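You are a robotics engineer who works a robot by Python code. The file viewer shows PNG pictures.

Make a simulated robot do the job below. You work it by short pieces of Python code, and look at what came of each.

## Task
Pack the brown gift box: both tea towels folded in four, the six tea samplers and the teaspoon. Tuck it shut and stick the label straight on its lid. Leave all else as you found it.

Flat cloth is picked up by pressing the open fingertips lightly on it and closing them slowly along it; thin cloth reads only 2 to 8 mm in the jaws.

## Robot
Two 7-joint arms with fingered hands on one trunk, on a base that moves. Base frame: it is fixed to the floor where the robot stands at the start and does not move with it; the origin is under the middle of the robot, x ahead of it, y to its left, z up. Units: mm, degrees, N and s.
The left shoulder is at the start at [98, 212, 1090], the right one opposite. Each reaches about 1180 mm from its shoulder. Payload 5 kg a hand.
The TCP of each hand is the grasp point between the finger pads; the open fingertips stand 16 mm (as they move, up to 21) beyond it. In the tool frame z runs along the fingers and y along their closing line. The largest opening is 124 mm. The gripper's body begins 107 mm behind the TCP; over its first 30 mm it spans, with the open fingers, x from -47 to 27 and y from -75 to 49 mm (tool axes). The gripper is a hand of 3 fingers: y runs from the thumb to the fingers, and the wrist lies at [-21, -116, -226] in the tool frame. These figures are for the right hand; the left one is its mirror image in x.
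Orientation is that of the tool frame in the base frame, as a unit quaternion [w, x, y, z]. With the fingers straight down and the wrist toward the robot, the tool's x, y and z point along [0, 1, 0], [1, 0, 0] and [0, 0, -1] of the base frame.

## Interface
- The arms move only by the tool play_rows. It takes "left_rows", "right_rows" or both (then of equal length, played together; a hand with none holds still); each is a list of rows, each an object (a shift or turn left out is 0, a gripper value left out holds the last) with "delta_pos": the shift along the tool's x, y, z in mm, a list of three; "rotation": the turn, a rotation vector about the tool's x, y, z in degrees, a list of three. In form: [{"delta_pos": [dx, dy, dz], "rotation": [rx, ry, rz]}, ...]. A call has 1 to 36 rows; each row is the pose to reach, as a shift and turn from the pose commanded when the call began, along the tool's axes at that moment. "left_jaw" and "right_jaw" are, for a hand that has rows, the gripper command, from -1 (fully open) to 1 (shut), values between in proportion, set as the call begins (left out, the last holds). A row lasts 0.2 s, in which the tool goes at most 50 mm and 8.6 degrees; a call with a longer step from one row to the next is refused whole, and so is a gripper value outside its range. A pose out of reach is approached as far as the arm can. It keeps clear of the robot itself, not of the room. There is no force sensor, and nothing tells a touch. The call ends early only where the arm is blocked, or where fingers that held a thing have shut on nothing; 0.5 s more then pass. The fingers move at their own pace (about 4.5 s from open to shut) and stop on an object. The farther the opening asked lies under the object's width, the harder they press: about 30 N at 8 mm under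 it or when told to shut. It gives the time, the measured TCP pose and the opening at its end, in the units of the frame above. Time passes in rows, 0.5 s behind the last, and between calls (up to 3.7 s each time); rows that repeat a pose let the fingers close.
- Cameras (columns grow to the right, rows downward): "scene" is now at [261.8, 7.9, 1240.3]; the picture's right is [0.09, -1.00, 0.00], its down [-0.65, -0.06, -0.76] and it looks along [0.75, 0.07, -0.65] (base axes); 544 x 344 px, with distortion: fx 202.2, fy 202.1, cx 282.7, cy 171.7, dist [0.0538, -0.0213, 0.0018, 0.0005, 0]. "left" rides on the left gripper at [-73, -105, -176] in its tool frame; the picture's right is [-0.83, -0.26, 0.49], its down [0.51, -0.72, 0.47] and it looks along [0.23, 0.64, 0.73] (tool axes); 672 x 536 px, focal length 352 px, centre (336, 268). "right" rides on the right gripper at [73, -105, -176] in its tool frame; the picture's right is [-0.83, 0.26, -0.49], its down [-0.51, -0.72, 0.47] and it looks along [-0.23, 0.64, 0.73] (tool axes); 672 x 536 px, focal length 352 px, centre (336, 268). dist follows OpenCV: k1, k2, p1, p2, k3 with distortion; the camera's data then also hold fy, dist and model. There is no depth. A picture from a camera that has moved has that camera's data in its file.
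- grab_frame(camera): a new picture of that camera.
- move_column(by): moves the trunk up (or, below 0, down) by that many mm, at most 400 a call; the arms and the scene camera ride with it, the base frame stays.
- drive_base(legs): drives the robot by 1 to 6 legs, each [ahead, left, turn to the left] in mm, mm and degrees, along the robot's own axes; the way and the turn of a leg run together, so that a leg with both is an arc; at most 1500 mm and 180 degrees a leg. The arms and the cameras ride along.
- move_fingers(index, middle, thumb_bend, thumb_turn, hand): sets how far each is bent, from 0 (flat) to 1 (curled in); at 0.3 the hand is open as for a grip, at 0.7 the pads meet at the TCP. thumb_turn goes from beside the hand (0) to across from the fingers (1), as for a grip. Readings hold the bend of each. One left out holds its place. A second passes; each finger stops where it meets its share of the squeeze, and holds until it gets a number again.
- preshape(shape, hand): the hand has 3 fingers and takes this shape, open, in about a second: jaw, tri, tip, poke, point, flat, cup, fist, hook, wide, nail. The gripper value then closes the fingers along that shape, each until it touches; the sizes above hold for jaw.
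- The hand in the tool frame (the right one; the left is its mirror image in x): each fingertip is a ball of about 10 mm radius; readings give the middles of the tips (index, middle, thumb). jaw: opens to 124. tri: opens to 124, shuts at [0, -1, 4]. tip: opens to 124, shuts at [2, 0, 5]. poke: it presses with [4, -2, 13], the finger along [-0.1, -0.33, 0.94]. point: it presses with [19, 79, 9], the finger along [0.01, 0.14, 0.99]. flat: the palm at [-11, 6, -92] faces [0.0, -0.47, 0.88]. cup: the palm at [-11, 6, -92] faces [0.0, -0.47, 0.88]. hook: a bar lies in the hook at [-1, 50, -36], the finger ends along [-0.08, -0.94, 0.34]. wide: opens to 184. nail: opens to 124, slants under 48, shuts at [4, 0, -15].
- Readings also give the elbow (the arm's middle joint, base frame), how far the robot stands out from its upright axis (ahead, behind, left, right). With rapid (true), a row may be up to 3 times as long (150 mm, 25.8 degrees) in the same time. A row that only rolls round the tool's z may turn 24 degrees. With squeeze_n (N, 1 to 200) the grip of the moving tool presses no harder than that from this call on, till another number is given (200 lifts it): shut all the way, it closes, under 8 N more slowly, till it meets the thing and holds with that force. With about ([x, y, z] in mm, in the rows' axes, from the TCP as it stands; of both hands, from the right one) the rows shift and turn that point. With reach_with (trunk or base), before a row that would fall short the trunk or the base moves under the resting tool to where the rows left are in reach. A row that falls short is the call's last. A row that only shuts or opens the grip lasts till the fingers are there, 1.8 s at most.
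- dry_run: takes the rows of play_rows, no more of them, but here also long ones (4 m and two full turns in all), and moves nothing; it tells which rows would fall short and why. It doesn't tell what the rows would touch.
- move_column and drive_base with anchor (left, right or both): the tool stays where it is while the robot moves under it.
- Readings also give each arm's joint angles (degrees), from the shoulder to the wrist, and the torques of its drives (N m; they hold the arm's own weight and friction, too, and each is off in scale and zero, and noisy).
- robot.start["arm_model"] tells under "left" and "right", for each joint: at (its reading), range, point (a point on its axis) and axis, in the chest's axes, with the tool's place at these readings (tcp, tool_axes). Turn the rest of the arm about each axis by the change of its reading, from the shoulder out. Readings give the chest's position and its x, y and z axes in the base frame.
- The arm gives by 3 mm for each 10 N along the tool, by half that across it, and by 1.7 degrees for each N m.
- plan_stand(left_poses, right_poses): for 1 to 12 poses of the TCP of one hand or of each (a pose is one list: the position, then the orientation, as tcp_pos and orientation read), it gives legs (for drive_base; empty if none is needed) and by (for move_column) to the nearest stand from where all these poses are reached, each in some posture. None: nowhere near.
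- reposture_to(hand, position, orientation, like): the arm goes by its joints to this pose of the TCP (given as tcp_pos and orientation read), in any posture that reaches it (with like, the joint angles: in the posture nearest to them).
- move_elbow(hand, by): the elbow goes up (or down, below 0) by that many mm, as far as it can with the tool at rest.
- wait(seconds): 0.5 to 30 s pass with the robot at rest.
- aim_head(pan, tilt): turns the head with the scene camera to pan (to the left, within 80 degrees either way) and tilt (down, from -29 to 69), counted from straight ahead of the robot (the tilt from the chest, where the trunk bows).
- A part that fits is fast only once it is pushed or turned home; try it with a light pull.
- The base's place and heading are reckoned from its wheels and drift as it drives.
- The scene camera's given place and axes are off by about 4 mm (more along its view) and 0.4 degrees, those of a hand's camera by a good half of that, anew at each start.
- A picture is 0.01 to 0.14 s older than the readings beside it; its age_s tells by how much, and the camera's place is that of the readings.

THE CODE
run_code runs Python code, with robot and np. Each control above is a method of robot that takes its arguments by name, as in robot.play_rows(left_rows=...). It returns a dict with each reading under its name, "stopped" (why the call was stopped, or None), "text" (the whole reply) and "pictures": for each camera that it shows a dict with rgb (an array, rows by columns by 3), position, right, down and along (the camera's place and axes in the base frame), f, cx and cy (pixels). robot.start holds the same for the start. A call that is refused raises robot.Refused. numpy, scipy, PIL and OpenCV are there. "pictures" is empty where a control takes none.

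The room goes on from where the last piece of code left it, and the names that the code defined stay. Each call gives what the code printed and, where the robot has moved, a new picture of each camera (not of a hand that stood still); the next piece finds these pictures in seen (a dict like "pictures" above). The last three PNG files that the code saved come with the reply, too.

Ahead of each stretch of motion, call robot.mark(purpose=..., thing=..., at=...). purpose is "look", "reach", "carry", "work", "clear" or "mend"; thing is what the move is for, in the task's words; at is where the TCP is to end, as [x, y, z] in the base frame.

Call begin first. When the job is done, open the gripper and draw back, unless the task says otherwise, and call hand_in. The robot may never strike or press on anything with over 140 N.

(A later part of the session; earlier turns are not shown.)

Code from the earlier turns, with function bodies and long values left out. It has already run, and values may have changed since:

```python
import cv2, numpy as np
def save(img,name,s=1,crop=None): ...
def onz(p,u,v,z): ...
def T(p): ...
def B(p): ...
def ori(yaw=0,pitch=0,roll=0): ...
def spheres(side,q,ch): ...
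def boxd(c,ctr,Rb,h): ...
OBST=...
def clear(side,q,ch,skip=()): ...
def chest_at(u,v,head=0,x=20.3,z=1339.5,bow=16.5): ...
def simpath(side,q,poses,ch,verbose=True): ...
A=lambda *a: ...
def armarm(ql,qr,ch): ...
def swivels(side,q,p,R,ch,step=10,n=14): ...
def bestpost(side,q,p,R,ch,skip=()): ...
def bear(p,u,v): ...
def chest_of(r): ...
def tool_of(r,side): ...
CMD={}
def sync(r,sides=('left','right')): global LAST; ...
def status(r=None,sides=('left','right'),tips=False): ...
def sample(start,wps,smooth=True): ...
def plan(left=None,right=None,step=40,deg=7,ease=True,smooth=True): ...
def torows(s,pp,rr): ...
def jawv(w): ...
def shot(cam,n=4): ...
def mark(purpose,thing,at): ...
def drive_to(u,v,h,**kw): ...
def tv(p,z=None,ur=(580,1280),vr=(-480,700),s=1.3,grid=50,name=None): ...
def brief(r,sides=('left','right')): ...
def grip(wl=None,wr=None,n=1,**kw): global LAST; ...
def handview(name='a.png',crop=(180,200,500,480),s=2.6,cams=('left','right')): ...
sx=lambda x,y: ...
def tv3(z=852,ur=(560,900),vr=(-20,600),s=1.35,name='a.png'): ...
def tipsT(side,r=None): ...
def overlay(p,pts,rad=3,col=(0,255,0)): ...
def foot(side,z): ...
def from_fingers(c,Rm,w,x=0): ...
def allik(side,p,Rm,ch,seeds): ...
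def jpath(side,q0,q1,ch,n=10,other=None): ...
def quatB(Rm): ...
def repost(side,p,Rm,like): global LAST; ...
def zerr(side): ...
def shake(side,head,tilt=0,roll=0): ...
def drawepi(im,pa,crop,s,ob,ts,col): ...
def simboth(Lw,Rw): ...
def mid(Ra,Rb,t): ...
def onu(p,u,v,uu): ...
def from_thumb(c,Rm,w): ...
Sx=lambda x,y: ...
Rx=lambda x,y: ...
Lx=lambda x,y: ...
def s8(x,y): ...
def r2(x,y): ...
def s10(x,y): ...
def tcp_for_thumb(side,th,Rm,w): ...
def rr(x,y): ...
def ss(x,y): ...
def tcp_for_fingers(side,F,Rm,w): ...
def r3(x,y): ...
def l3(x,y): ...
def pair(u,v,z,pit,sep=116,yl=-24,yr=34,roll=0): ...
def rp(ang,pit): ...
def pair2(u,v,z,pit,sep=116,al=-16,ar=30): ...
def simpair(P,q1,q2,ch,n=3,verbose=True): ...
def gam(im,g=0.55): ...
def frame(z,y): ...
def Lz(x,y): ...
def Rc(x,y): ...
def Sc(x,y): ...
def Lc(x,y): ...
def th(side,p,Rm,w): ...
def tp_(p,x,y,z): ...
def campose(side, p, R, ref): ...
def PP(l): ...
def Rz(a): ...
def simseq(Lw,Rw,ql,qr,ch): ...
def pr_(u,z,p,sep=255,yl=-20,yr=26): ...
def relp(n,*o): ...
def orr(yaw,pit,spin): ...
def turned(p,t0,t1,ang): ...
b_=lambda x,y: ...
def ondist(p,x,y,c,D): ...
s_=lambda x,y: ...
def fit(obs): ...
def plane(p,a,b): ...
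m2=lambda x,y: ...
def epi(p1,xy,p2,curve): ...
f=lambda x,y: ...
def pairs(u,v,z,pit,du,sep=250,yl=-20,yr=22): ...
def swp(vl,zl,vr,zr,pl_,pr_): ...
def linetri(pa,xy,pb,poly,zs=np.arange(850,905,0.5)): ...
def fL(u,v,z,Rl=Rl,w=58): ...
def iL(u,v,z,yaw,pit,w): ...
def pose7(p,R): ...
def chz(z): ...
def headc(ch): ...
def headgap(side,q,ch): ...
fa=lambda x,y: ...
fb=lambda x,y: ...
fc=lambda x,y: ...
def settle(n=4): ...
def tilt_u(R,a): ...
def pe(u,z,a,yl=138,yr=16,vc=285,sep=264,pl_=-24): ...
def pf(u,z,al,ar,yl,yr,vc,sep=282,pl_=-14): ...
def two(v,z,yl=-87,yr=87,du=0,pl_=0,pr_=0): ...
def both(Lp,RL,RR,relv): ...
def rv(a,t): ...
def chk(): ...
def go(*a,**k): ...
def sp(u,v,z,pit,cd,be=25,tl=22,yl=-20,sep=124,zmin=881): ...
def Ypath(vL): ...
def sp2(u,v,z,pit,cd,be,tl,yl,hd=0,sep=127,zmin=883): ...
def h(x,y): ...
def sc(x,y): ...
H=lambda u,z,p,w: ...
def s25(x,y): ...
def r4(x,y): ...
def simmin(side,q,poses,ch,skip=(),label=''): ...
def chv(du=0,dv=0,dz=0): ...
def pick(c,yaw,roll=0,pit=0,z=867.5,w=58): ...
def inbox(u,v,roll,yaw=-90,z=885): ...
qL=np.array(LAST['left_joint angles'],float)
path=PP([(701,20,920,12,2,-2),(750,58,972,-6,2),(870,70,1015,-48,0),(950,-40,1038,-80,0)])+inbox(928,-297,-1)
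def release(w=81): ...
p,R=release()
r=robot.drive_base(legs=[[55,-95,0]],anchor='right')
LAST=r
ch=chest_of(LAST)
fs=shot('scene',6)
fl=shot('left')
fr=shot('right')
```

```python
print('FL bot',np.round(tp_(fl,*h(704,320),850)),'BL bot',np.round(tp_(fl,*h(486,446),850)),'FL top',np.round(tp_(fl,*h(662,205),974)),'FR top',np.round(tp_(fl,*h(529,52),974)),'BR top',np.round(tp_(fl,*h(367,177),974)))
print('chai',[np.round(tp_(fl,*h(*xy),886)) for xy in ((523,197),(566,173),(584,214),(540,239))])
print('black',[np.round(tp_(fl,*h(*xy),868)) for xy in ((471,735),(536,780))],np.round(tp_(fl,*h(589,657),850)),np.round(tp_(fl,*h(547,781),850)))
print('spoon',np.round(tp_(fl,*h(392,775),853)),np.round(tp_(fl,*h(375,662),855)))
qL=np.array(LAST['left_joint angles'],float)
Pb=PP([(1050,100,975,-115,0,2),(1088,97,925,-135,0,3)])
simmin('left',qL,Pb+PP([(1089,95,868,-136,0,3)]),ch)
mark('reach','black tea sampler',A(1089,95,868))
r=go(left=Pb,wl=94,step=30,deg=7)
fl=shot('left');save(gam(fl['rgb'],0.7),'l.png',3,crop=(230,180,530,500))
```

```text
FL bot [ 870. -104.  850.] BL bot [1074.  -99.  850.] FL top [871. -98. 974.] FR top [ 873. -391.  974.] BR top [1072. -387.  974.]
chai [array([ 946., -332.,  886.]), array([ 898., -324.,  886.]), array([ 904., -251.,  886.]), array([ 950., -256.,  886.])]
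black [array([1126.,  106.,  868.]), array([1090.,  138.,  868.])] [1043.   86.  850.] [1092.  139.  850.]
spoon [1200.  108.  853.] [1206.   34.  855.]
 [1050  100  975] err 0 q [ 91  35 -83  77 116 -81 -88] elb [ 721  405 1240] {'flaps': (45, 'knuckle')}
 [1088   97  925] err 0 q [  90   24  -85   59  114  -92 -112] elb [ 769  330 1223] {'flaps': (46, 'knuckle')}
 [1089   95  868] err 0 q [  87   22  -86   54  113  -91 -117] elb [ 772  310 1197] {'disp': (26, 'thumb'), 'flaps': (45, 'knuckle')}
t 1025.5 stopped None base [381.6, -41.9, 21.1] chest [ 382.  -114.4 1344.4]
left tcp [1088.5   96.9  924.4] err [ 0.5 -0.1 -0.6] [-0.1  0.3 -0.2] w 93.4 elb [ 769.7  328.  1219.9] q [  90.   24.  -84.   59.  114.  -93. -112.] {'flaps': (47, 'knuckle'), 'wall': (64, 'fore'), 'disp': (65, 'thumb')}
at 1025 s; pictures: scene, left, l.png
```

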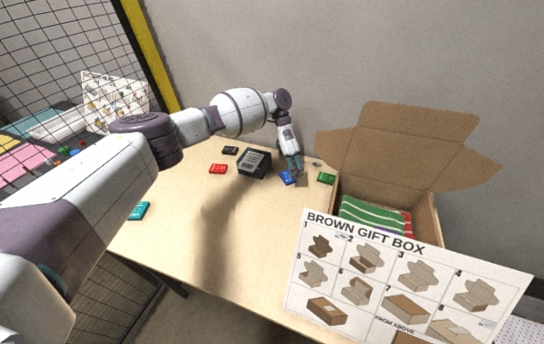

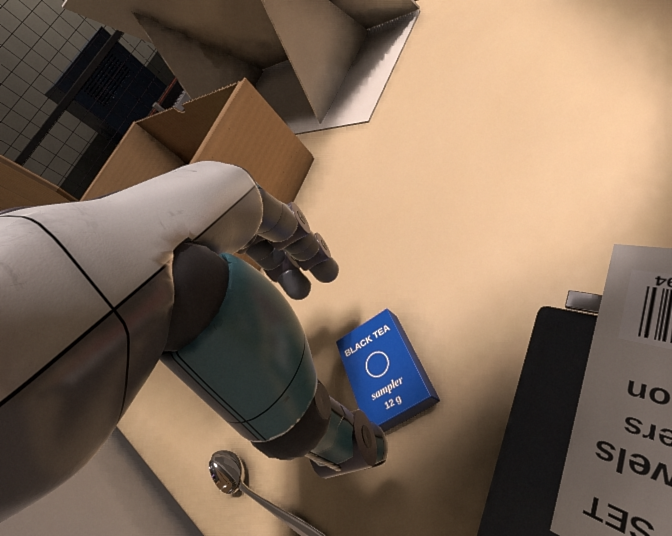

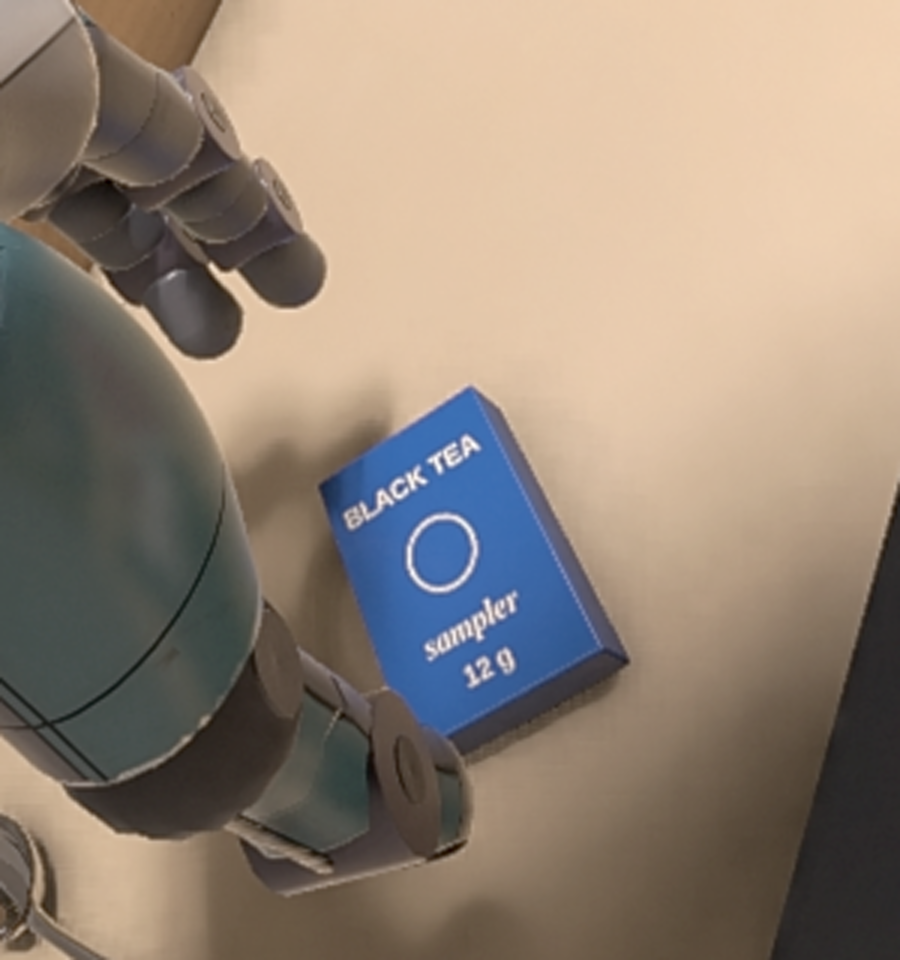

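```python
def z3(x,y): return 230+x/3,180+y/3
def samp(pic,a,b,c,z=868):
    a,b,c=[T(onz(pic,*z3(*xy),z)) for xy in (a,b,c)]
    d=b-c; e=b-a; yaw=np.degrees(np.arctan2(d[1],d[0])); y2=np.degrees(np.arctan2(e[1],e[0]))+90
    print('centre',np.round((a+c)/2,1),'yaw',round(yaw,1),round((y2+180)%360-180,1),'size',round(np.linalg.norm(d),1),round(np.linalg.norm(e),1)); return (a+c)/2,yaw
c,yw=samp(fl,(320,487),(471,386),(602,647))
fB=fl
print('spoon',[np.round(tp_(fl,*xy,z)) for xy,z in (((216,450),858),((243,487),856),((322,533),854))])
p,R=pick(c,yw,roll=3)
assert 60<LAST['left_gripper_width']<72
qL=np.array(LAST['left_joint angles'],float)
path=[(p+A(-2,0,45),R)]+PP([(1030,85,1000,-112,0,3),(975,-40,1040,-92,0,2)])+inbox(978,-292,3)
simmin('left',qL,path,ch);
```

```text
centre [1086.    97.9  868. ] yaw -132.9 -131.6 size 70.9 48.6
spoon [array([1201.,  -30.,  858.]), array([1209.,   15.,  856.]), array([1199.,   93.,  854.])]
t 1028.8 stopped None base [381.6, -41.8, 21.1] chest [ 382.1 -114.3 1344.1]
left tcp [1084.7   98.8  867.1] err [ 0.2 -0.4 -0.4] [ 0.1  0.1 -0.1] w 66.1 elb [ 764.6  322.  1192.9] q [  87.   23.  -85.   56.  112.  -89. -114.] {'disp': (21, 'thumb'), 'flaps': (53, 'knuckle'), 'wall': (71, 'fore')}
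[[1049.9   72.6  861.6]
 [1067.5   56.2  862.8]
 [1114.5  131.4  864.6]]
 [1082   99  912] err 0 q [  89   25  -84   61  114  -91 -110] elb [ 762  338 1214] {'disp': (36, 'thumb'), 'flaps': (48, 'knuckle')}
 [1030   85 1000] err 0 q [ 91  38 -82  84 115 -78 -81] elb [ 706  423 1246] {'flaps': (46, 'knuckle')}
 [ 975  -40 1040] err 0 q [ 95  37 -85 103 104 -60 -43] elb [ 714  420 1267] {'flaps': (39, 'palm')}
 [ 978 -170 1030] err 0 q [ 96  25 -88 100  95 -55 -27] elb [ 776  335 1266] {'flaps': (54, 'wrist'), 'lid': (49, 'wrist')}
 [ 976 -284  955] err 0 q [ 92  12 -92  92  88 -50 -25] elb [ 811  236 1226] {'lid': (45, 'fore'), 'flaps': (44, 'fore')}
 [ 976 -292  905] err 0 q [ 89  10 -94  89  86 -47 -26] elb [ 807  224 1198] {'flaps': (44, 'fore'), 'lid': (46, 'fore'), 'bright': (42, 'knuckle')}
 [ 976 -292  885] err 0 q [ 88  10 -95  87  86 -46 -27] elb [ 804  221 1188] {'bright': (40, 'knuckle'), 'flaps': (44, 'fore'), 'lid': (46, 'fore')}
at 1029 s; pictures: scene, left
```

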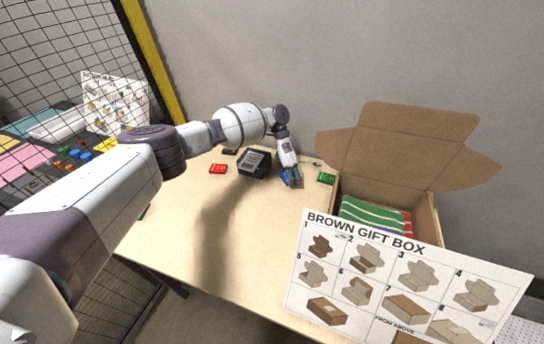

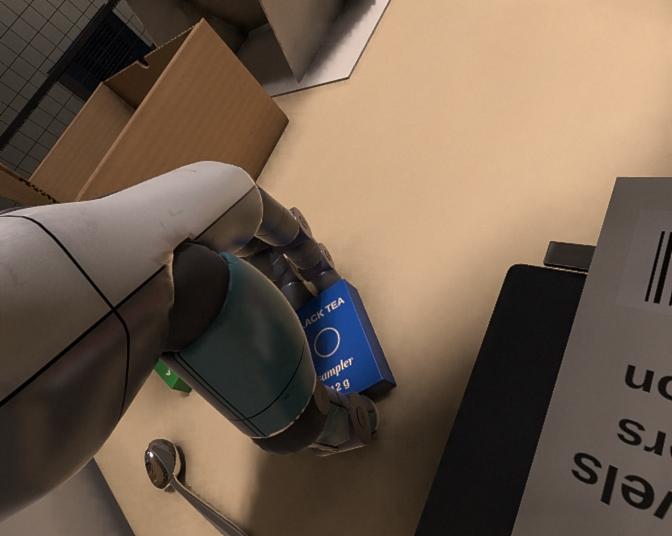

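```python
mark('carry','black tea sampler',path[-1][0])
r=go(left=path[:-2]+[(path[-1][0]+A(0,0,26),path[-1][1])],step=36,deg=7)
fl=shot('left');save(gam(fl['rgb'],0.6),'l.png',3,crop=(230,180,530,500))
```

```text
t 1033.3 stopped None base [381.6, -41.8, 21.1] chest [ 381.9 -114.2 1344.6]
left tcp [ 976.3 -292.   910.5] err [ 0.3 -0.  -0.5] [-0.2  0.1 -0.3] w 65.8 elb [ 809.1  224.3 1204.9] q [ 90.  10. -95.  89.  87. -47. -26.] {'flaps': (43, 'fore'), 'bright': (43, 'knuckle'), 'lid': (45, 'fore')}
at 1033 s; pictures: scene, left, l.png
```

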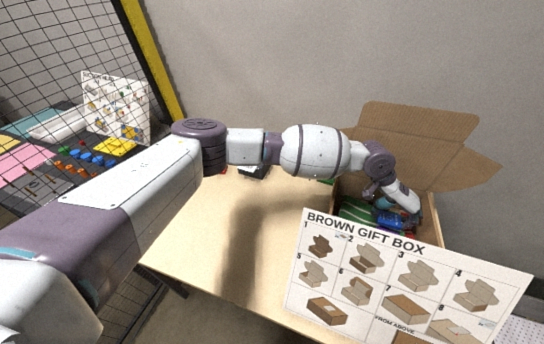

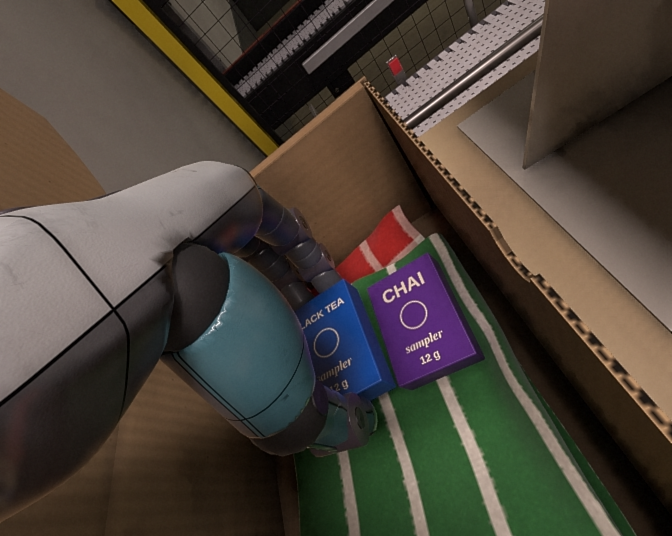

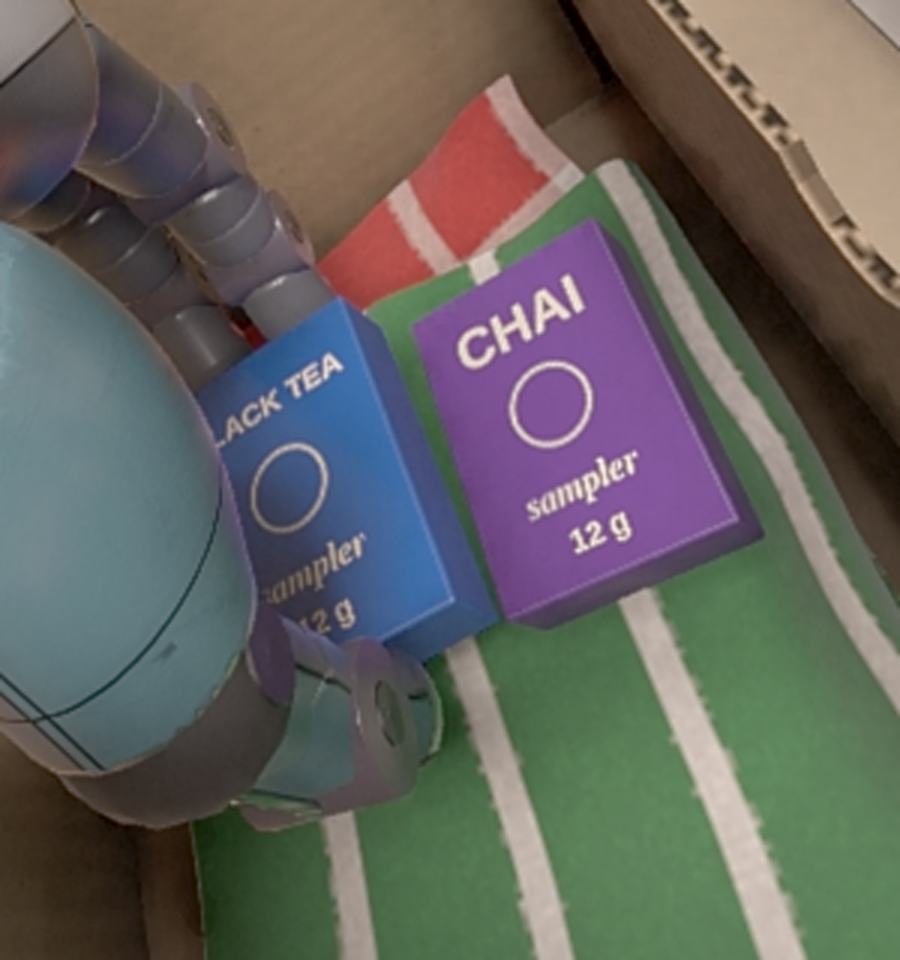

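```python
for z in (882,886): samp(fl,(414,328),(594,220),(738,518),z); print([np.round(T(onz(fl,*z3(*xy),z)),1) for xy in ((414,328),(508,620))])
print('held',[np.round(T(onz(fl,*z3(*xy),911)),1) for xy in ((341,296),(455,598))])
qL=np.array(LAST['left_joint angles'],float)
OBST['flaps']=(A(1079,-247,1075),OBST['flaps'][1],OBST['flaps'][2]);OBST['lid']=(A(1080,-247,1055),OBST['lid'][1],OBST['lid'][2])
Pg=PP([(975,-170,1030,-89,0,1),(975,-20,1035,-90,0,0),(1030,95,985,-92,0,-1),(1120,95,945,-93,0,-3),(1146,30,925,-93,0,-3),(1143,-45,915,-93,0,-3)])
simmin('left',qL,Pg+PP([(1140,-59,868,-93,0,-3)]),ch);
```

```text
centre [ 930.  -296.7  882. ] yaw -94.9 -91.2 size 73.4 48.3
[array([ 951.1, -333.8,  882. ]), array([ 956.6, -262.5,  882. ])]
centre [ 929.3 -294.5  886. ] yaw -94.9 -91.2 size 71.9 47.4
[array([ 949.9, -330.9,  886. ]), array([ 955.4, -261. ,  886. ])]
held [array([ 955.1, -330.1,  911. ]), array([ 955. , -259.3,  911. ])]
 [ 975 -170 1030] err 0 q [ 97  24 -89 100  97 -55 -29] elb [ 777  334 1270] {'flaps': (40, 'fore'), 'lid': (40, 'fore')}
 [ 975  -20 1035] err 0 q [ 95  39 -86 102 106 -61 -43] elb [ 705  430 1270] {'flaps': (50, 'wrist'), 'lid': (53, 'wrist')}
 [1030   95  985] err 0 q [ 91  41 -84  88 112 -67 -63] elb [ 685  444 1248] {'flaps': (33, 'knuckle')}
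 [1120   95  945] err 0 q [ 91  29 -84  64 115 -73 -74] elb [ 749  365 1229] {'flaps': (35, 'knuckle')}
 [1146   30  925] err 0 q [ 90  21 -84  57 115 -72 -74] elb [ 780  308 1218] {'flaps': (35, 'knuckle'), 'wall': (57, 'fore')}
 [1143  -45  915] err 0 q [ 90  16 -86  58 113 -68 -70] elb [ 794  271 1212] {'flaps': (30, 'cam'), 'wall': (59, 'fore'), 'lid': (44, 'knuckle'), 'bleft': (50, 'knuckle')}
 [1140  -59  868] err 0 q [ 87  14 -86  55 112 -66 -72] elb [ 794  252 1188] {'flaps': (16, 'cam'), 'lid': (36, 'knuckle'), 'bleft': (39, 'knuckle')}
at 1033 s; pictures: none, as the robot has not moved
```

```python
R=CMD['left'][1]; p=A(979,-293,885)
r=go(left=[(p+A(0,0,18),R),(p,R)],step=10,ease=False)
mark('clear','black tea sampler',p+A(0,10,95)); release()
mark('reach','green tea sampler',A(1140,-59,868))
r=go(left=[(p+A(0,0,30),R),(p+A(0,14,95),R)]+Pg[:2],step=36,quiet=True,ease=True)
r=go(left=Pg[2:],wl=94,step=32)
fs=shot('scene',4);fl=shot('left');fr=shot('right')
save(gam(fl['rgb'],0.7),'l.png',3,crop=(230,180,530,500));save(gam(fr['rgb'],0.6),'r.png',3,crop=(120,100,400,380));save(gam(fs['rgb'],0.8),'s.png',5,crop=(240,80,420,230))
```

```text
t 1034.4 stopped None base [381.6, -41.8, 21.0] chest [ 381.7 -114.3 1344.6]
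left tcp [ 978.9 -292.7  885.3] err [-0.1  0.3  0.3] [-0.2  0.1 -0.3] w 65.6 elb [ 804.9  218.9 1188.9] q [ 88.  10. -95.  87.  87. -46. -28.] {'flaps': (38, 'fore'), 'lid': (39, 'fore'), 'bright': (39, 'knuckle')}
t 1042.1 stopped None base [381.6, -41.9, 21.1] chest [ 382.  -114.6 1344.8]
left tcp [1142.7  -44.2  915.9] err [-0.3  0.8  0.9] [ 0.1  0.1 -0.1] w 94.9 elb [ 794.2  271.2 1212.1] q [ 90.  16. -85.  58. 113. -68. -70.] {'flaps': (30, 'cam'), 'lid': (45, 'knuckle'), 'bleft': (51, 'knuckle')}
at 1042 s; pictures: scene, left, l.png, r.png, s.png
```

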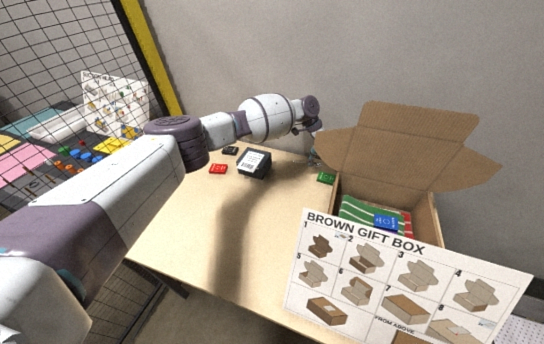

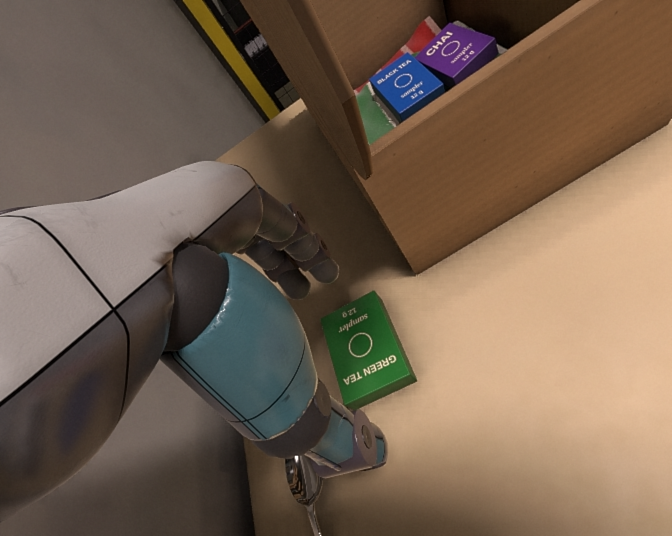

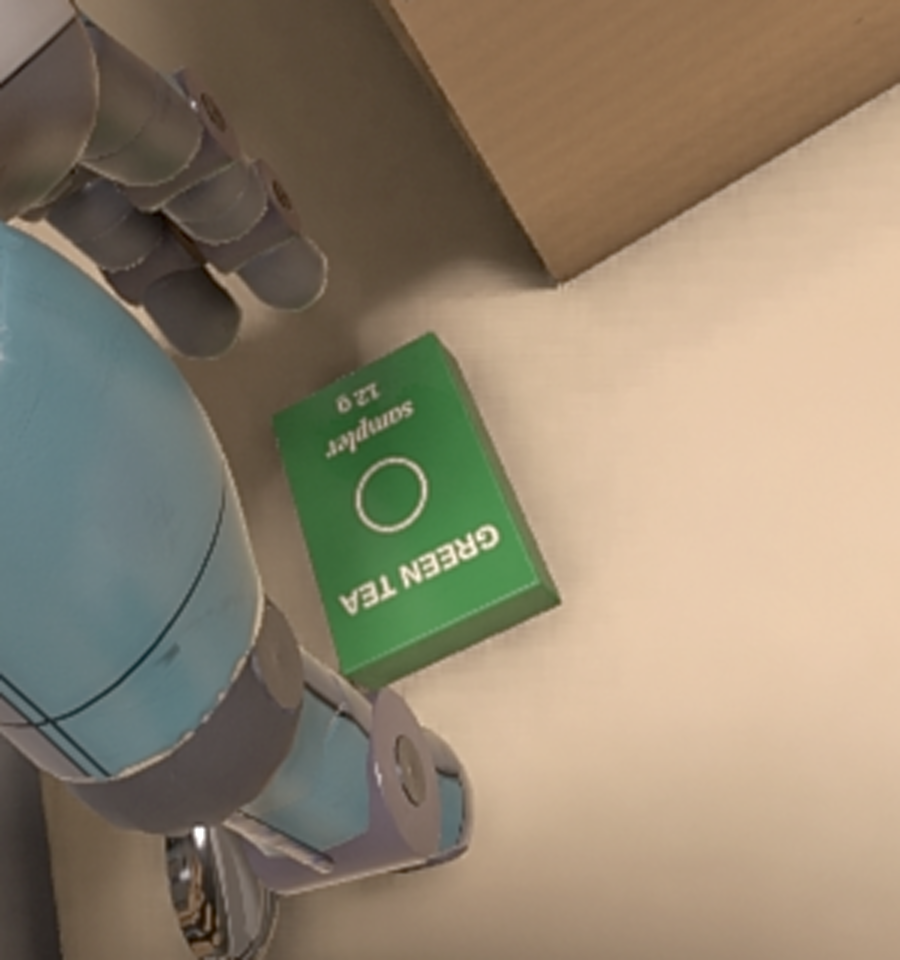

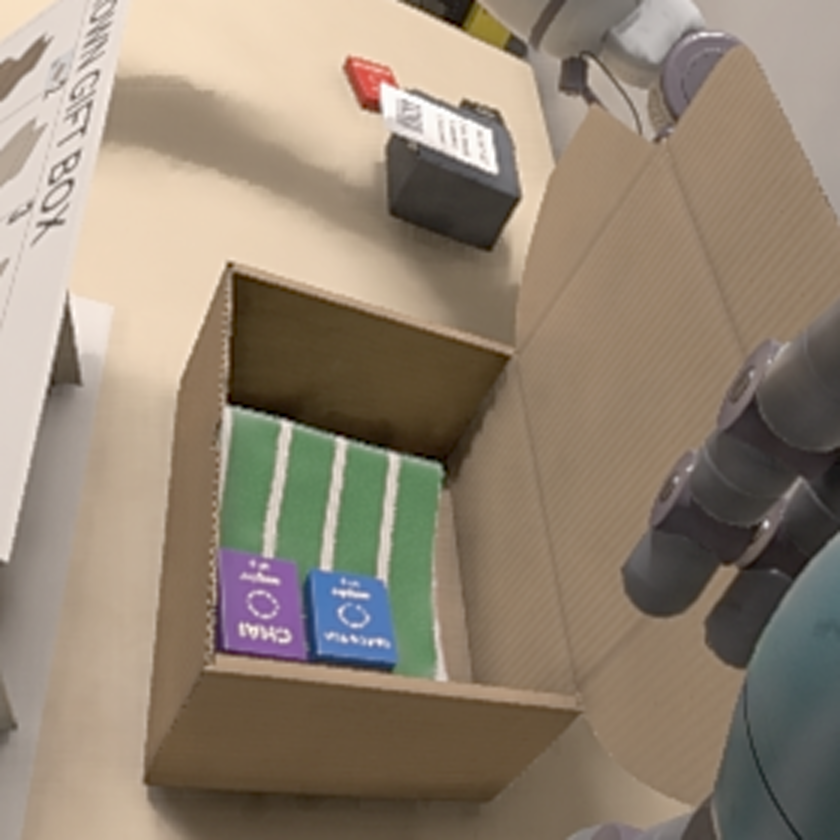

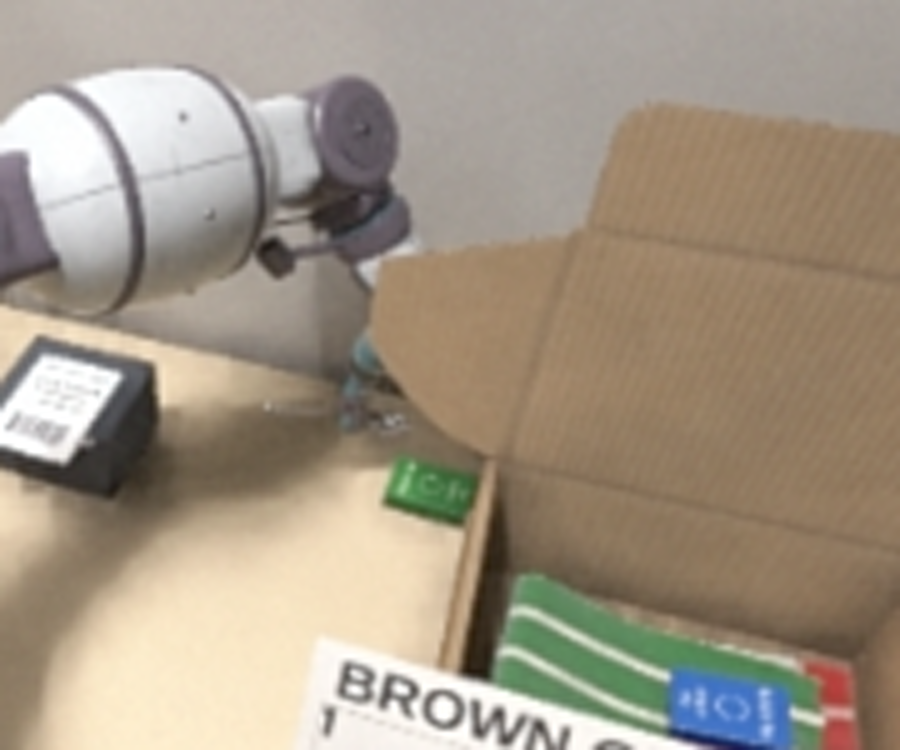

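```python
c,yw=samp(fl,(273,416),(433,333),(540,580))
print('box BL bot',np.round(T(onz(fl,*z3(557,287),850))))
p,R=pick(c,yw+1,roll=-3)
assert 60<LAST['left_gripper_width']<72
qL=np.array(LAST['left_joint angles'],float)
path=[(p+A(1,6,35),R)]+PP([(1146,30,925,-93,0,-3),(1120,95,950,-93,0,-3),(1030,95,995,-92,0,-2),(960,-20,1040,-90,0,-1)])+inbox(927,-197,-2)
simmin('left',qL,path,ch);
```

```text
centre [1138.1  -62.7  868. ] yaw -93.2 -93.9 size 70.1 48.7
box BL bot [1078. -101.  850.]
t 1046.0 stopped None base [381.6, -41.8, 21.1] chest [ 381.5 -114.3 1345. ]
left tcp [1136.6  -62.4  867.6] err [0.5 0.1 0.1] [ 0. -0. -0.] w 65.3 elb [ 791.5  254.5 1184. ] q [ 86.  14. -85.  56. 110. -66. -70.] {'flaps': (12, 'cam'), 'lid': (32, 'knuckle'), 'bleft': (36, 'knuckle')}
[[1125.2 -103.6  862.8]
 [1150.5 -104.5  861.4]
 [1138.6  -15.8  864.9]]
 [1137  -57  902] err 0 q [ 88  16 -85  59 111 -67 -68] elb [ 792  269 1200] {'flaps': (15, 'cam'), 'lid': (33, 'knuckle'), 'bleft': (36, 'knuckle')}
 [1146   30  925] err 0 q [ 89  21 -83  57 113 -72 -74] elb [ 779  308 1214] {'flaps': (33, 'palm'), 'lid': (52, 'knuckle'), 'bleft': (54, 'knuckle'), 'wall': (57, 'fore')}
 [1120   95  950] err 0 q [ 90  29 -82  64 114 -74 -74] elb [ 748  365 1227] {'flaps': (35, 'knuckle')}
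 [1030   95  995] err 0 q [ 91  41 -82  87 112 -69 -62] elb [ 687  442 1247] {'flaps': (35, 'knuckle')}
 [ 960  -20 1040] err 0 q [ 94  40 -84 104 105 -62 -41] elb [ 700  435 1266] {'flaps': (36, 'knuckle')}
 [ 950 -170 1030] err 0 q [ 96  26 -88 103  96 -56 -25] elb [ 772  342 1263] {}
 [ 928 -199  955] err 0 q [ 91  23 -92 101  92 -52 -26] elb [ 775  319 1222] {'sign': (46, 'cam'), 'bleft': (53, 'thumb'), 'bfront': (55, 'knuckle')}
 [ 925 -197  905] err 0 q [ 88  22 -93  99  90 -50 -28] elb [ 769  316 1196] {'bleft': (15, 'thumb'), 'bfront': (25, 'knuckle'), 'sign': (39, 'cam')}
 [ 925 -197  885] err 0 q [ 86  22 -94  98  89 -49 -29] elb [ 766  313 1186] {'bleft': (10, 'thumb'), 'bfront': (22, 'thumb'), 'sign': (50, 'cam')}
at 1046 s; pictures: scene, left
```

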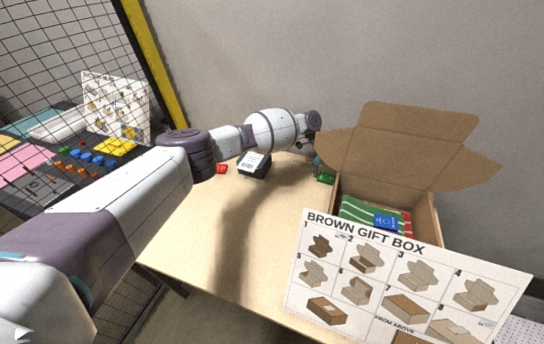

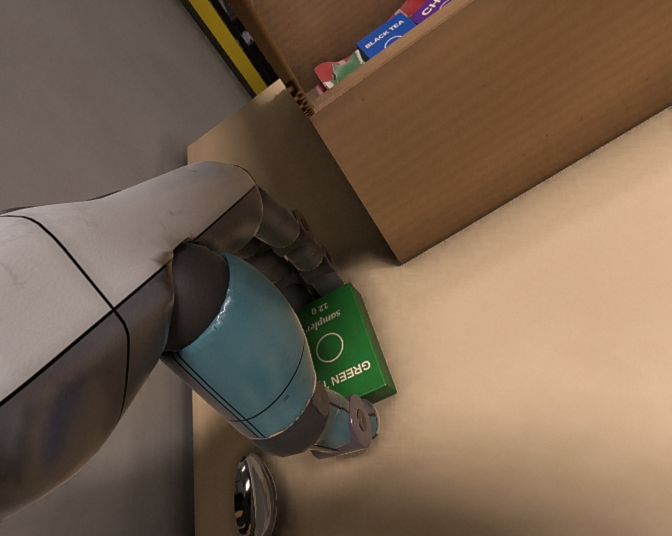

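```python
mark('carry','green tea sampler',path[-1][0])
r=go(left=path[:-1],step=36,deg=7,quiet=True)
r=go(left=path[-1:],step=10,ease=False)
fl=shot('left');save(gam(fl['rgb'],0.6),'l.png',3,crop=(230,180,530,500))
fs=shot('scene',6); tv(fs,868,ur=(660,860),vr=(460,660),s=4,name='t.png'); save(gam(fs['rgb'],0.8),'s.png',2.5)
```

```text
t 1051.6 stopped None base [381.6, -41.8, 21.1] chest [ 382.  -113.9 1344.2]
left tcp [ 925.6 -196.8  885.3] err [0.6 0.2 0.3] [ 0.1 -0.1  0.3] w 65.0 elb [ 768.9  312.9 1190.9] q [ 87.  22. -95.  98.  90. -48. -28.] {'bleft': (9, 'thumb'), 'bfront': (23, 'thumb'), 'sign': (50, 'cam')}
at 1053 s; pictures: scene, left, l.png, t.png, s.png
```

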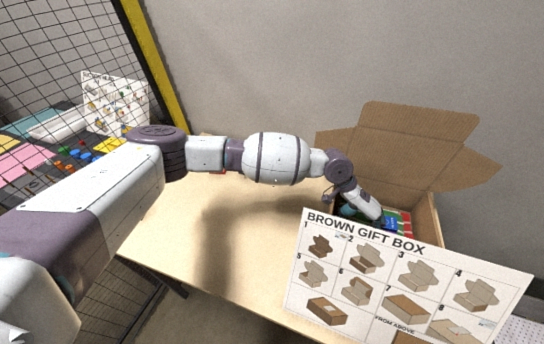

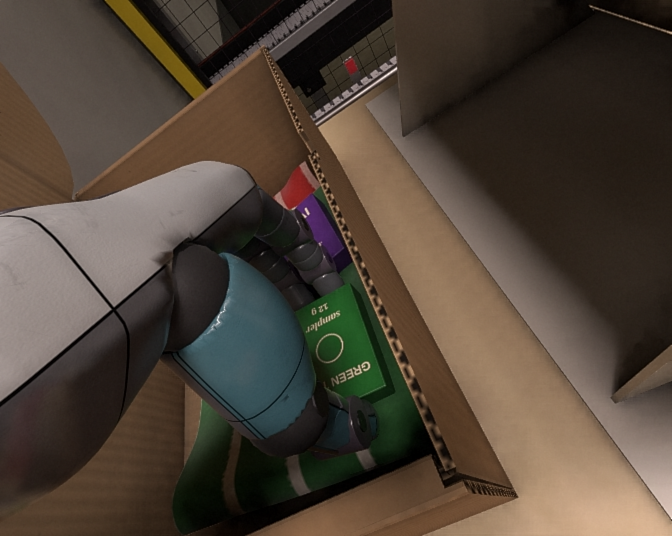

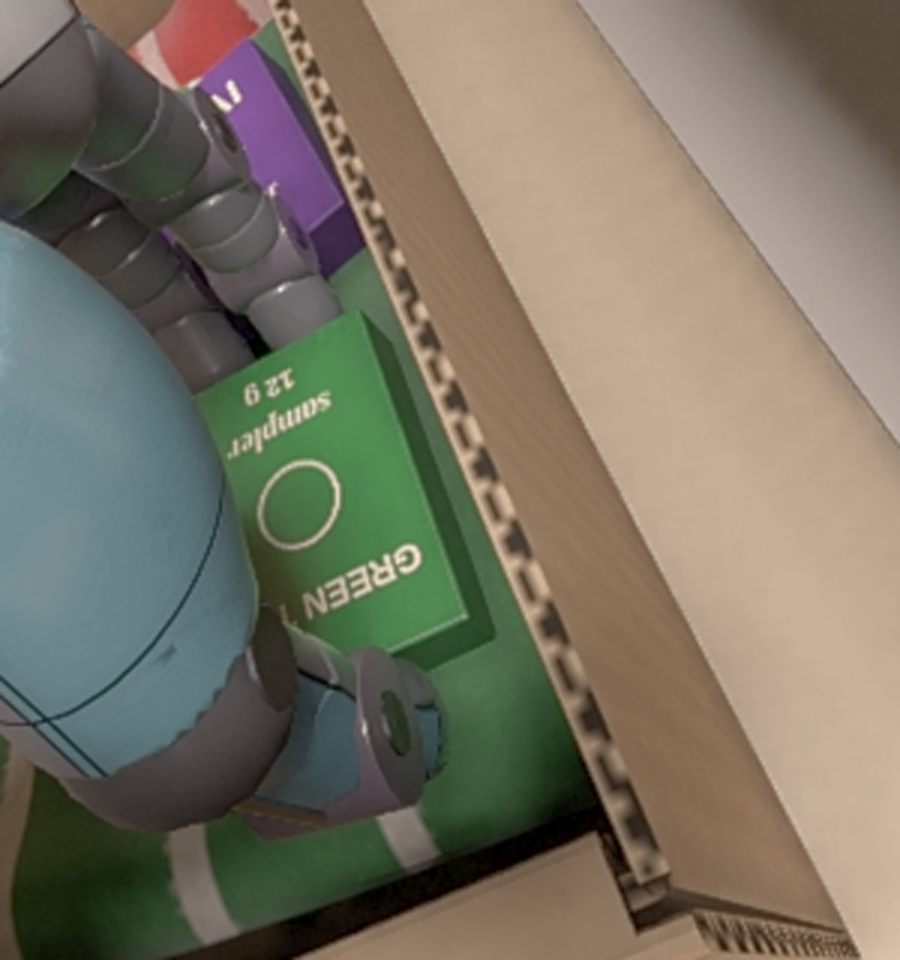

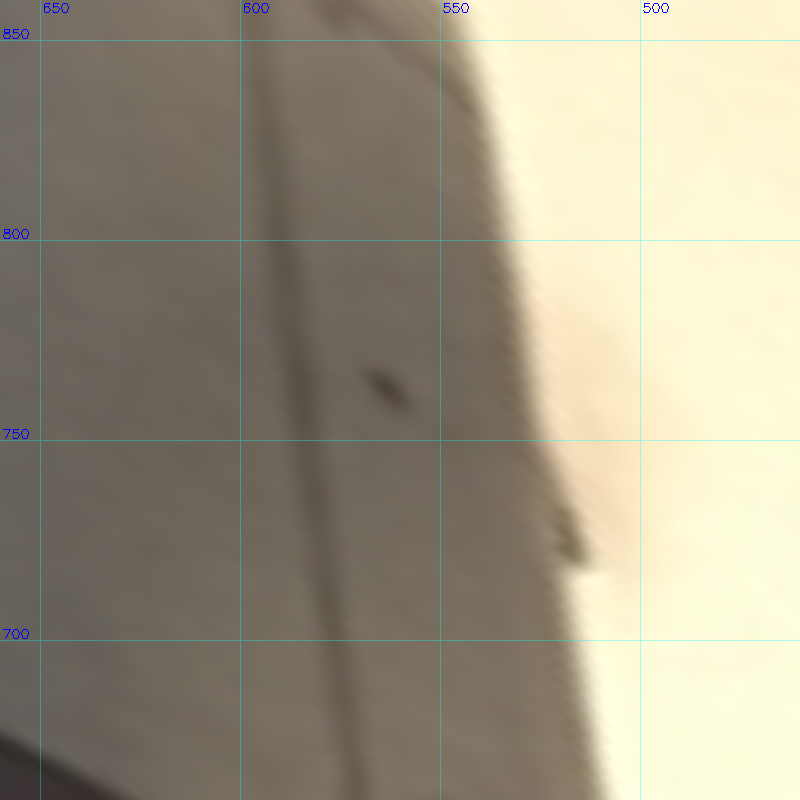

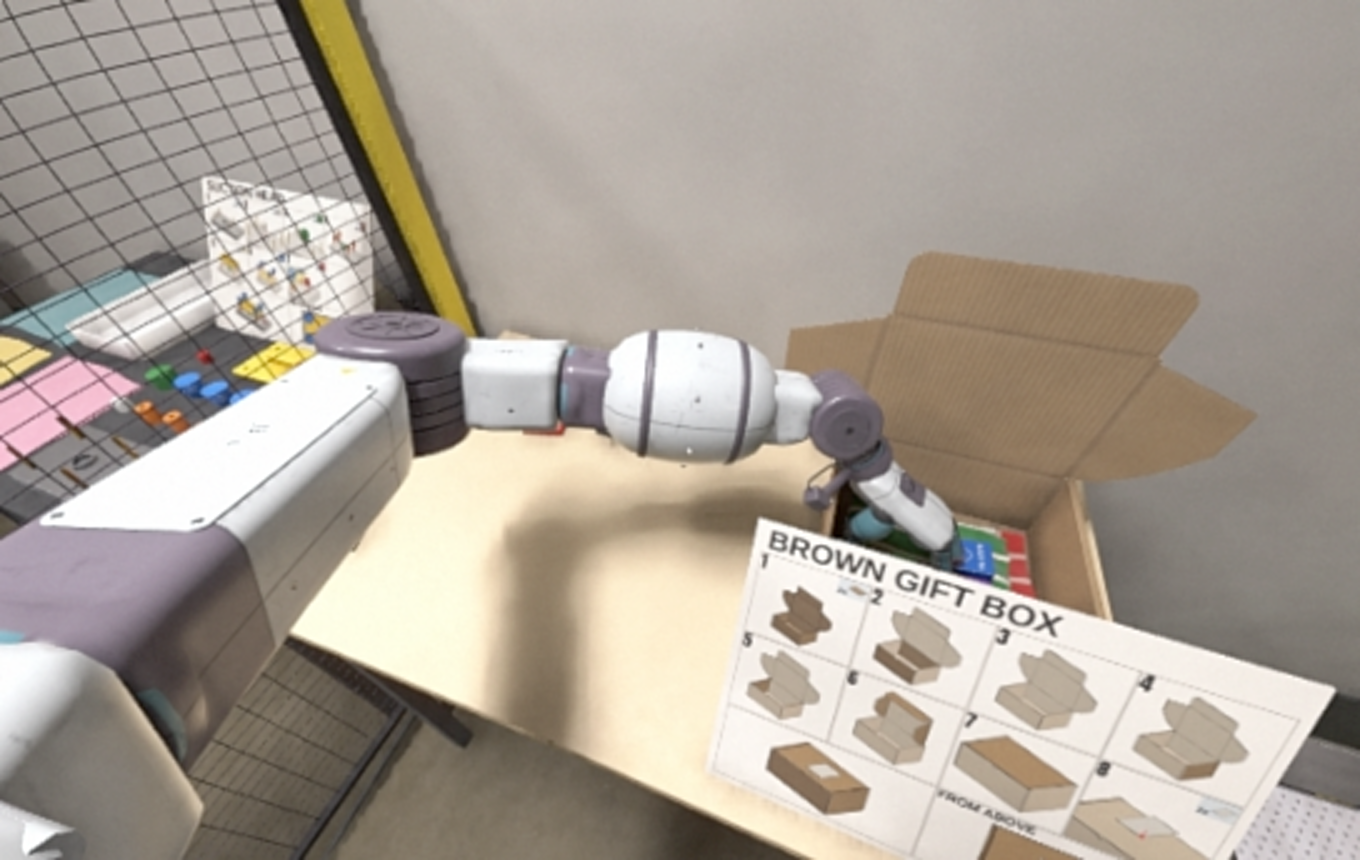

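```python
cs=np.array([tp_(fs,*s25(*xy),868) for xy in ((344,503),(375,504),(347,544),(316,543))]); print(cs,cs.mean(0)); d=(cs[0]+cs[1]-cs[2]-cs[3])/2; ym=np.degrees(np.arctan2(d[1],d[0])); print(ym)
cm=cs.mean(0); p,R=CMD['left']; qL=np.array(LAST['left_joint angles'],float)
Pm=[(p+A(0,0,30),R),(p+A(4,-4,95),R)]+PP([(930,-130,1035,-85,0),(900,150,1020,-55,0),(790,470,970,-12,0),(cm[0]+2,cm[1]-2,920,ym,0,2)])
simmin('left',qL,Pm+PP([(cm[0],cm[1],868,ym,0,2)]),ch);
```

```text
[[779. 591. 868.]
 [792. 546. 868.]
 [725. 530. 868.]
 [712. 572. 868.]] [752.  559.8 868. ]
14.63827853837369
 [ 925 -197  915] err 0 q [ 89  22 -94 100  91 -49 -27] elb [ 771  317 1207] {'bleft': (20, 'thumb'), 'bfront': (28, 'knuckle'), 'sign': (39, 'cam')}
 [ 929 -201  980] err 0 q [ 93  22 -92 102  94 -52 -25] elb [ 780  319 1241] {'bleft': (37, 'thumb'), 'sign': (39, 'cam'), 'bfront': (41, 'knuckle')}
 [ 930 -130 1035] err 0 q [ 97  32 -89 109  94 -54 -21] elb [ 745  384 1276] {}
 [ 900  150 1020] err 0 q [ 95  65 -90 121  88 -48 -12] elb [ 522  550 1297] {}
 [790 470 970] err 0 q [ 90  97 -94 117  82 -34   0] elb [ 266  568 1342] {}
 [754 558 920] err 0 q [  88   99 -101  115   52  -33   42] elb [ 244  562 1346] {}
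 [752 560 868] err 0 q [  87   96 -106  112   43  -28   50] elb [ 266  567 1336] {}
at 1053 s; pictures: none, as the robot has not moved
```

```python
mark('clear','green tea sampler',Pm[1][0]); release(79)
mark('reach','mint sampler',A(cm[0],cm[1],868))
r=go(left=Pm[:3],step=36,quiet=True)
r=go(left=Pm[3:],wl=94,step=40)
fl=shot('left');fr=shot('right')
save(gam(fl['rgb'],0.7),'l.png',3,crop=(230,180,530,500));save(gam(fr['rgb'],0.6),'r.png',4,crop=(150,160,350,380))
```

```text
t 1061.4 stopped None base [381.6, -41.8, 21.1] chest [ 381.7 -114.2 1344.9]
left tcp [754.7 558.5 919.9] err [ 0.7  0.7 -0.1] [-0.1 -0.   0. ] w 92.5 elb [ 245.2  562.6 1347.1] q [  87.   99. -100.  115.   52.  -33.   42.] {'fence': (78, 'elbow'), 'legL': (165, 'thumb'), 'disp': (339, 'knuckle')}
at 1061 s; pictures: scene, left, l.png, r.png
```

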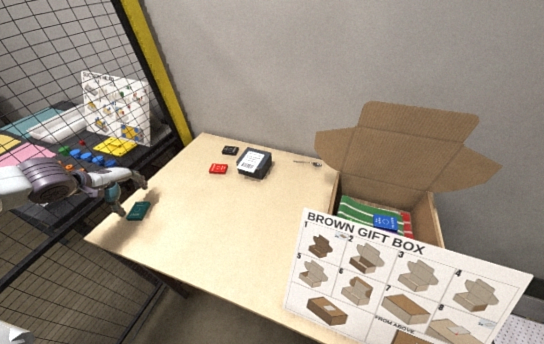

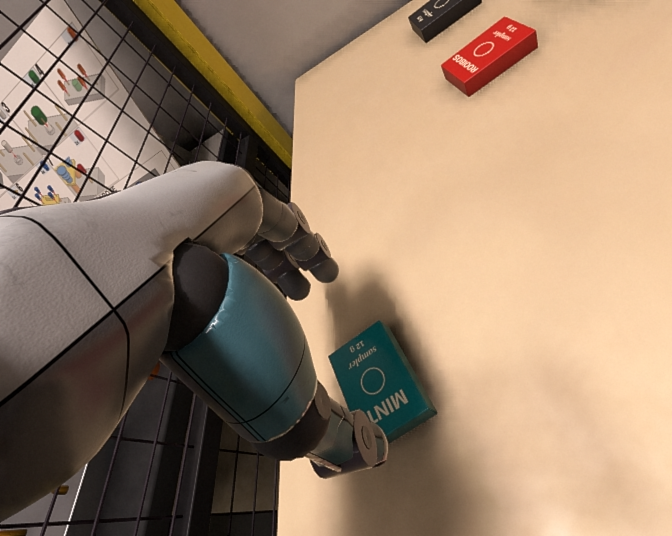

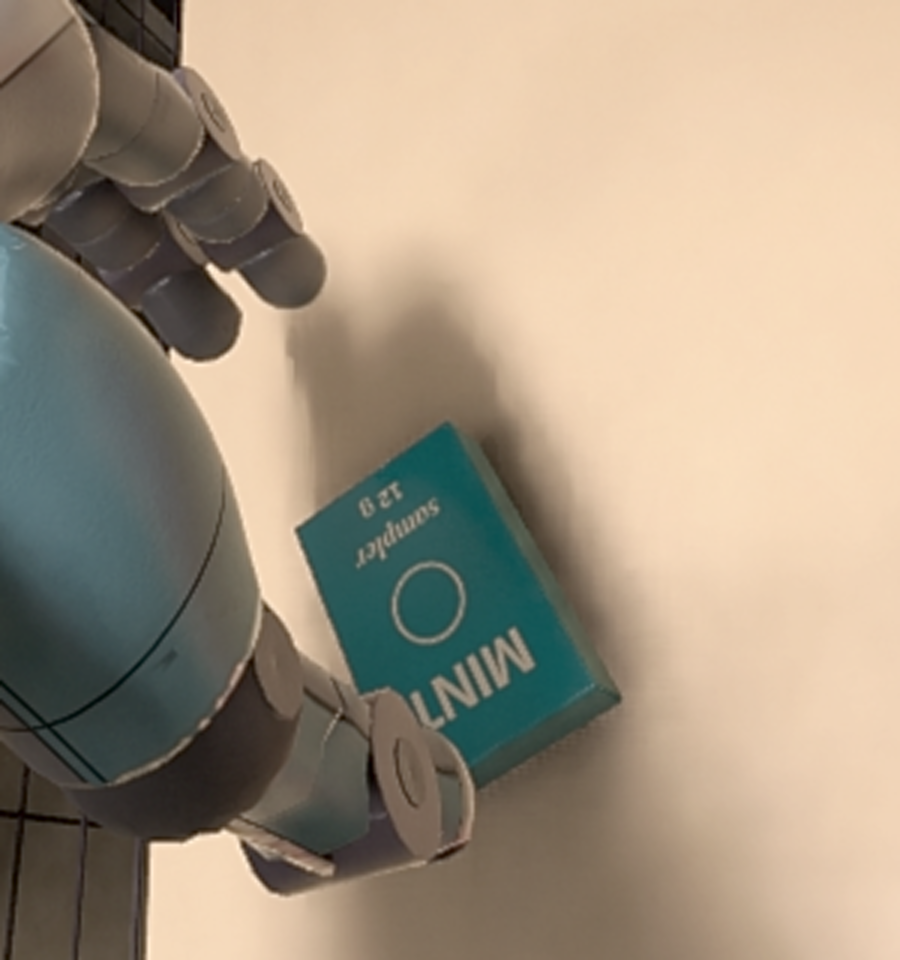

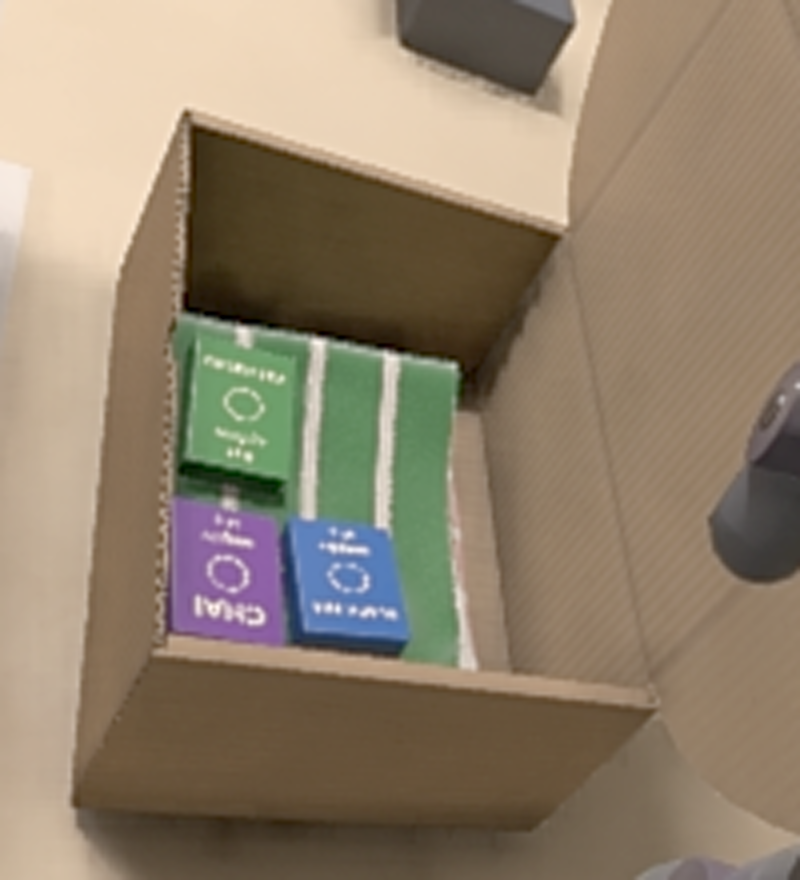

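```python
c,yw=samp(fl,(295,528),(449,421),(600,683))
fM=fl
p,R=pick(c,yw,roll=2)
assert 60<LAST['left_gripper_width']<72
qL=np.array(LAST['left_joint angles'],float)
path=[(p+A(0,0,40),R)]+PP([(800,450,980,-14,0,2),(905,150,1025,-55,0,2),(965,-40,1042,-84,0,2)])+inbox(980,-197,2)
simmin('left',qL,path,ch)
mark('carry','mint sampler',path[-1][0])
r=go(left=path[:-2]+[(path[-1][0]+A(0,0,28),path[-1][1])],step=40,deg=7)
fl=shot('left');save(gam(fl['rgb'],0.6),'l.png',3,crop=(230,180,530,500))
```

```text
centre [746.6 559.4 868. ] yaw 21.2 20.2 size 70.5 48.9
t 1064.8 stopped None base [381.6, -41.8, 21.1] chest [ 381.7 -114.4 1344.9]
left tcp [748.7 558.2 867.5] err [1.4 0.7 0. ] [-0.  -0.2 -0.4] w 66.2 elb [ 267.6  567.2 1336.9] q [  86.   96. -105.  114.   37.  -32.   61.] {'fence': (73, 'elbow'), 'legL': (118, 'thumb'), 'disp': (339, 'knuckle')}
[[792.1 565.2 862.7]
 [783.1 587.7 863. ]
 [707.4 542.2 864.7]]
 [747 557 908] err 0 q [  87   99 -101  116   43  -36   55] elb [ 247  563 1345] {}
 [800 450 980] err 0 q [ 87  96 -91 119  78 -36   4] elb [ 277  570 1342] {}
 [ 905  150 1025] err 0 q [ 93  65 -87 121  86 -49 -11] elb [ 522  549 1289] {}
 [ 965  -40 1042] err 0 q [ 95  39 -85 107  98 -57 -32] elb [ 702  433 1270] {}
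 [ 980 -170 1030] err 0 q [ 95  24 -87  99  96 -56 -28] elb [ 776  333 1260] {'flaps': (49, 'wrist'), 'lid': (42, 'wrist')}
 [ 978 -199  955] err 0 q [ 91  21 -90  96  92 -52 -31] elb [ 782  305 1221] {'lid': (40, 'wrist'), 'flaps': (36, 'fore'), 'bleft': (53, 'thumb')}
 [ 978 -197  905] err 0 q [ 88  20 -92  93  90 -50 -33] elb [ 776  301 1195] {'bleft': (15, 'thumb'), 'flaps': (36, 'fore'), 'lid': (40, 'fore')}
 [ 978 -197  885] err 0 q [ 86  20 -92  92  89 -49 -34] elb [ 773  298 1185] {'bleft': (10, 'thumb'), 'flaps': (36, 'fore'), 'lid': (41, 'fore')}
t 1070.7 stopped None base [381.6, -41.8, 21.1] chest [ 381.4 -114.3 1345.3]
left tcp [ 978.7 -196.7  913.8] err [0.7 0.3 0.8] [ 0.  -0.1  0.2] w 65.9 elb [ 778.8  301.8 1208.1] q [ 89.  20. -93.  94.  91. -48. -32.] {'bleft': (20, 'thumb'), 'flaps': (36, 'fore'), 'lid': (41, 'wrist')}
at 1071 s; pictures: scene, left, l.png
```

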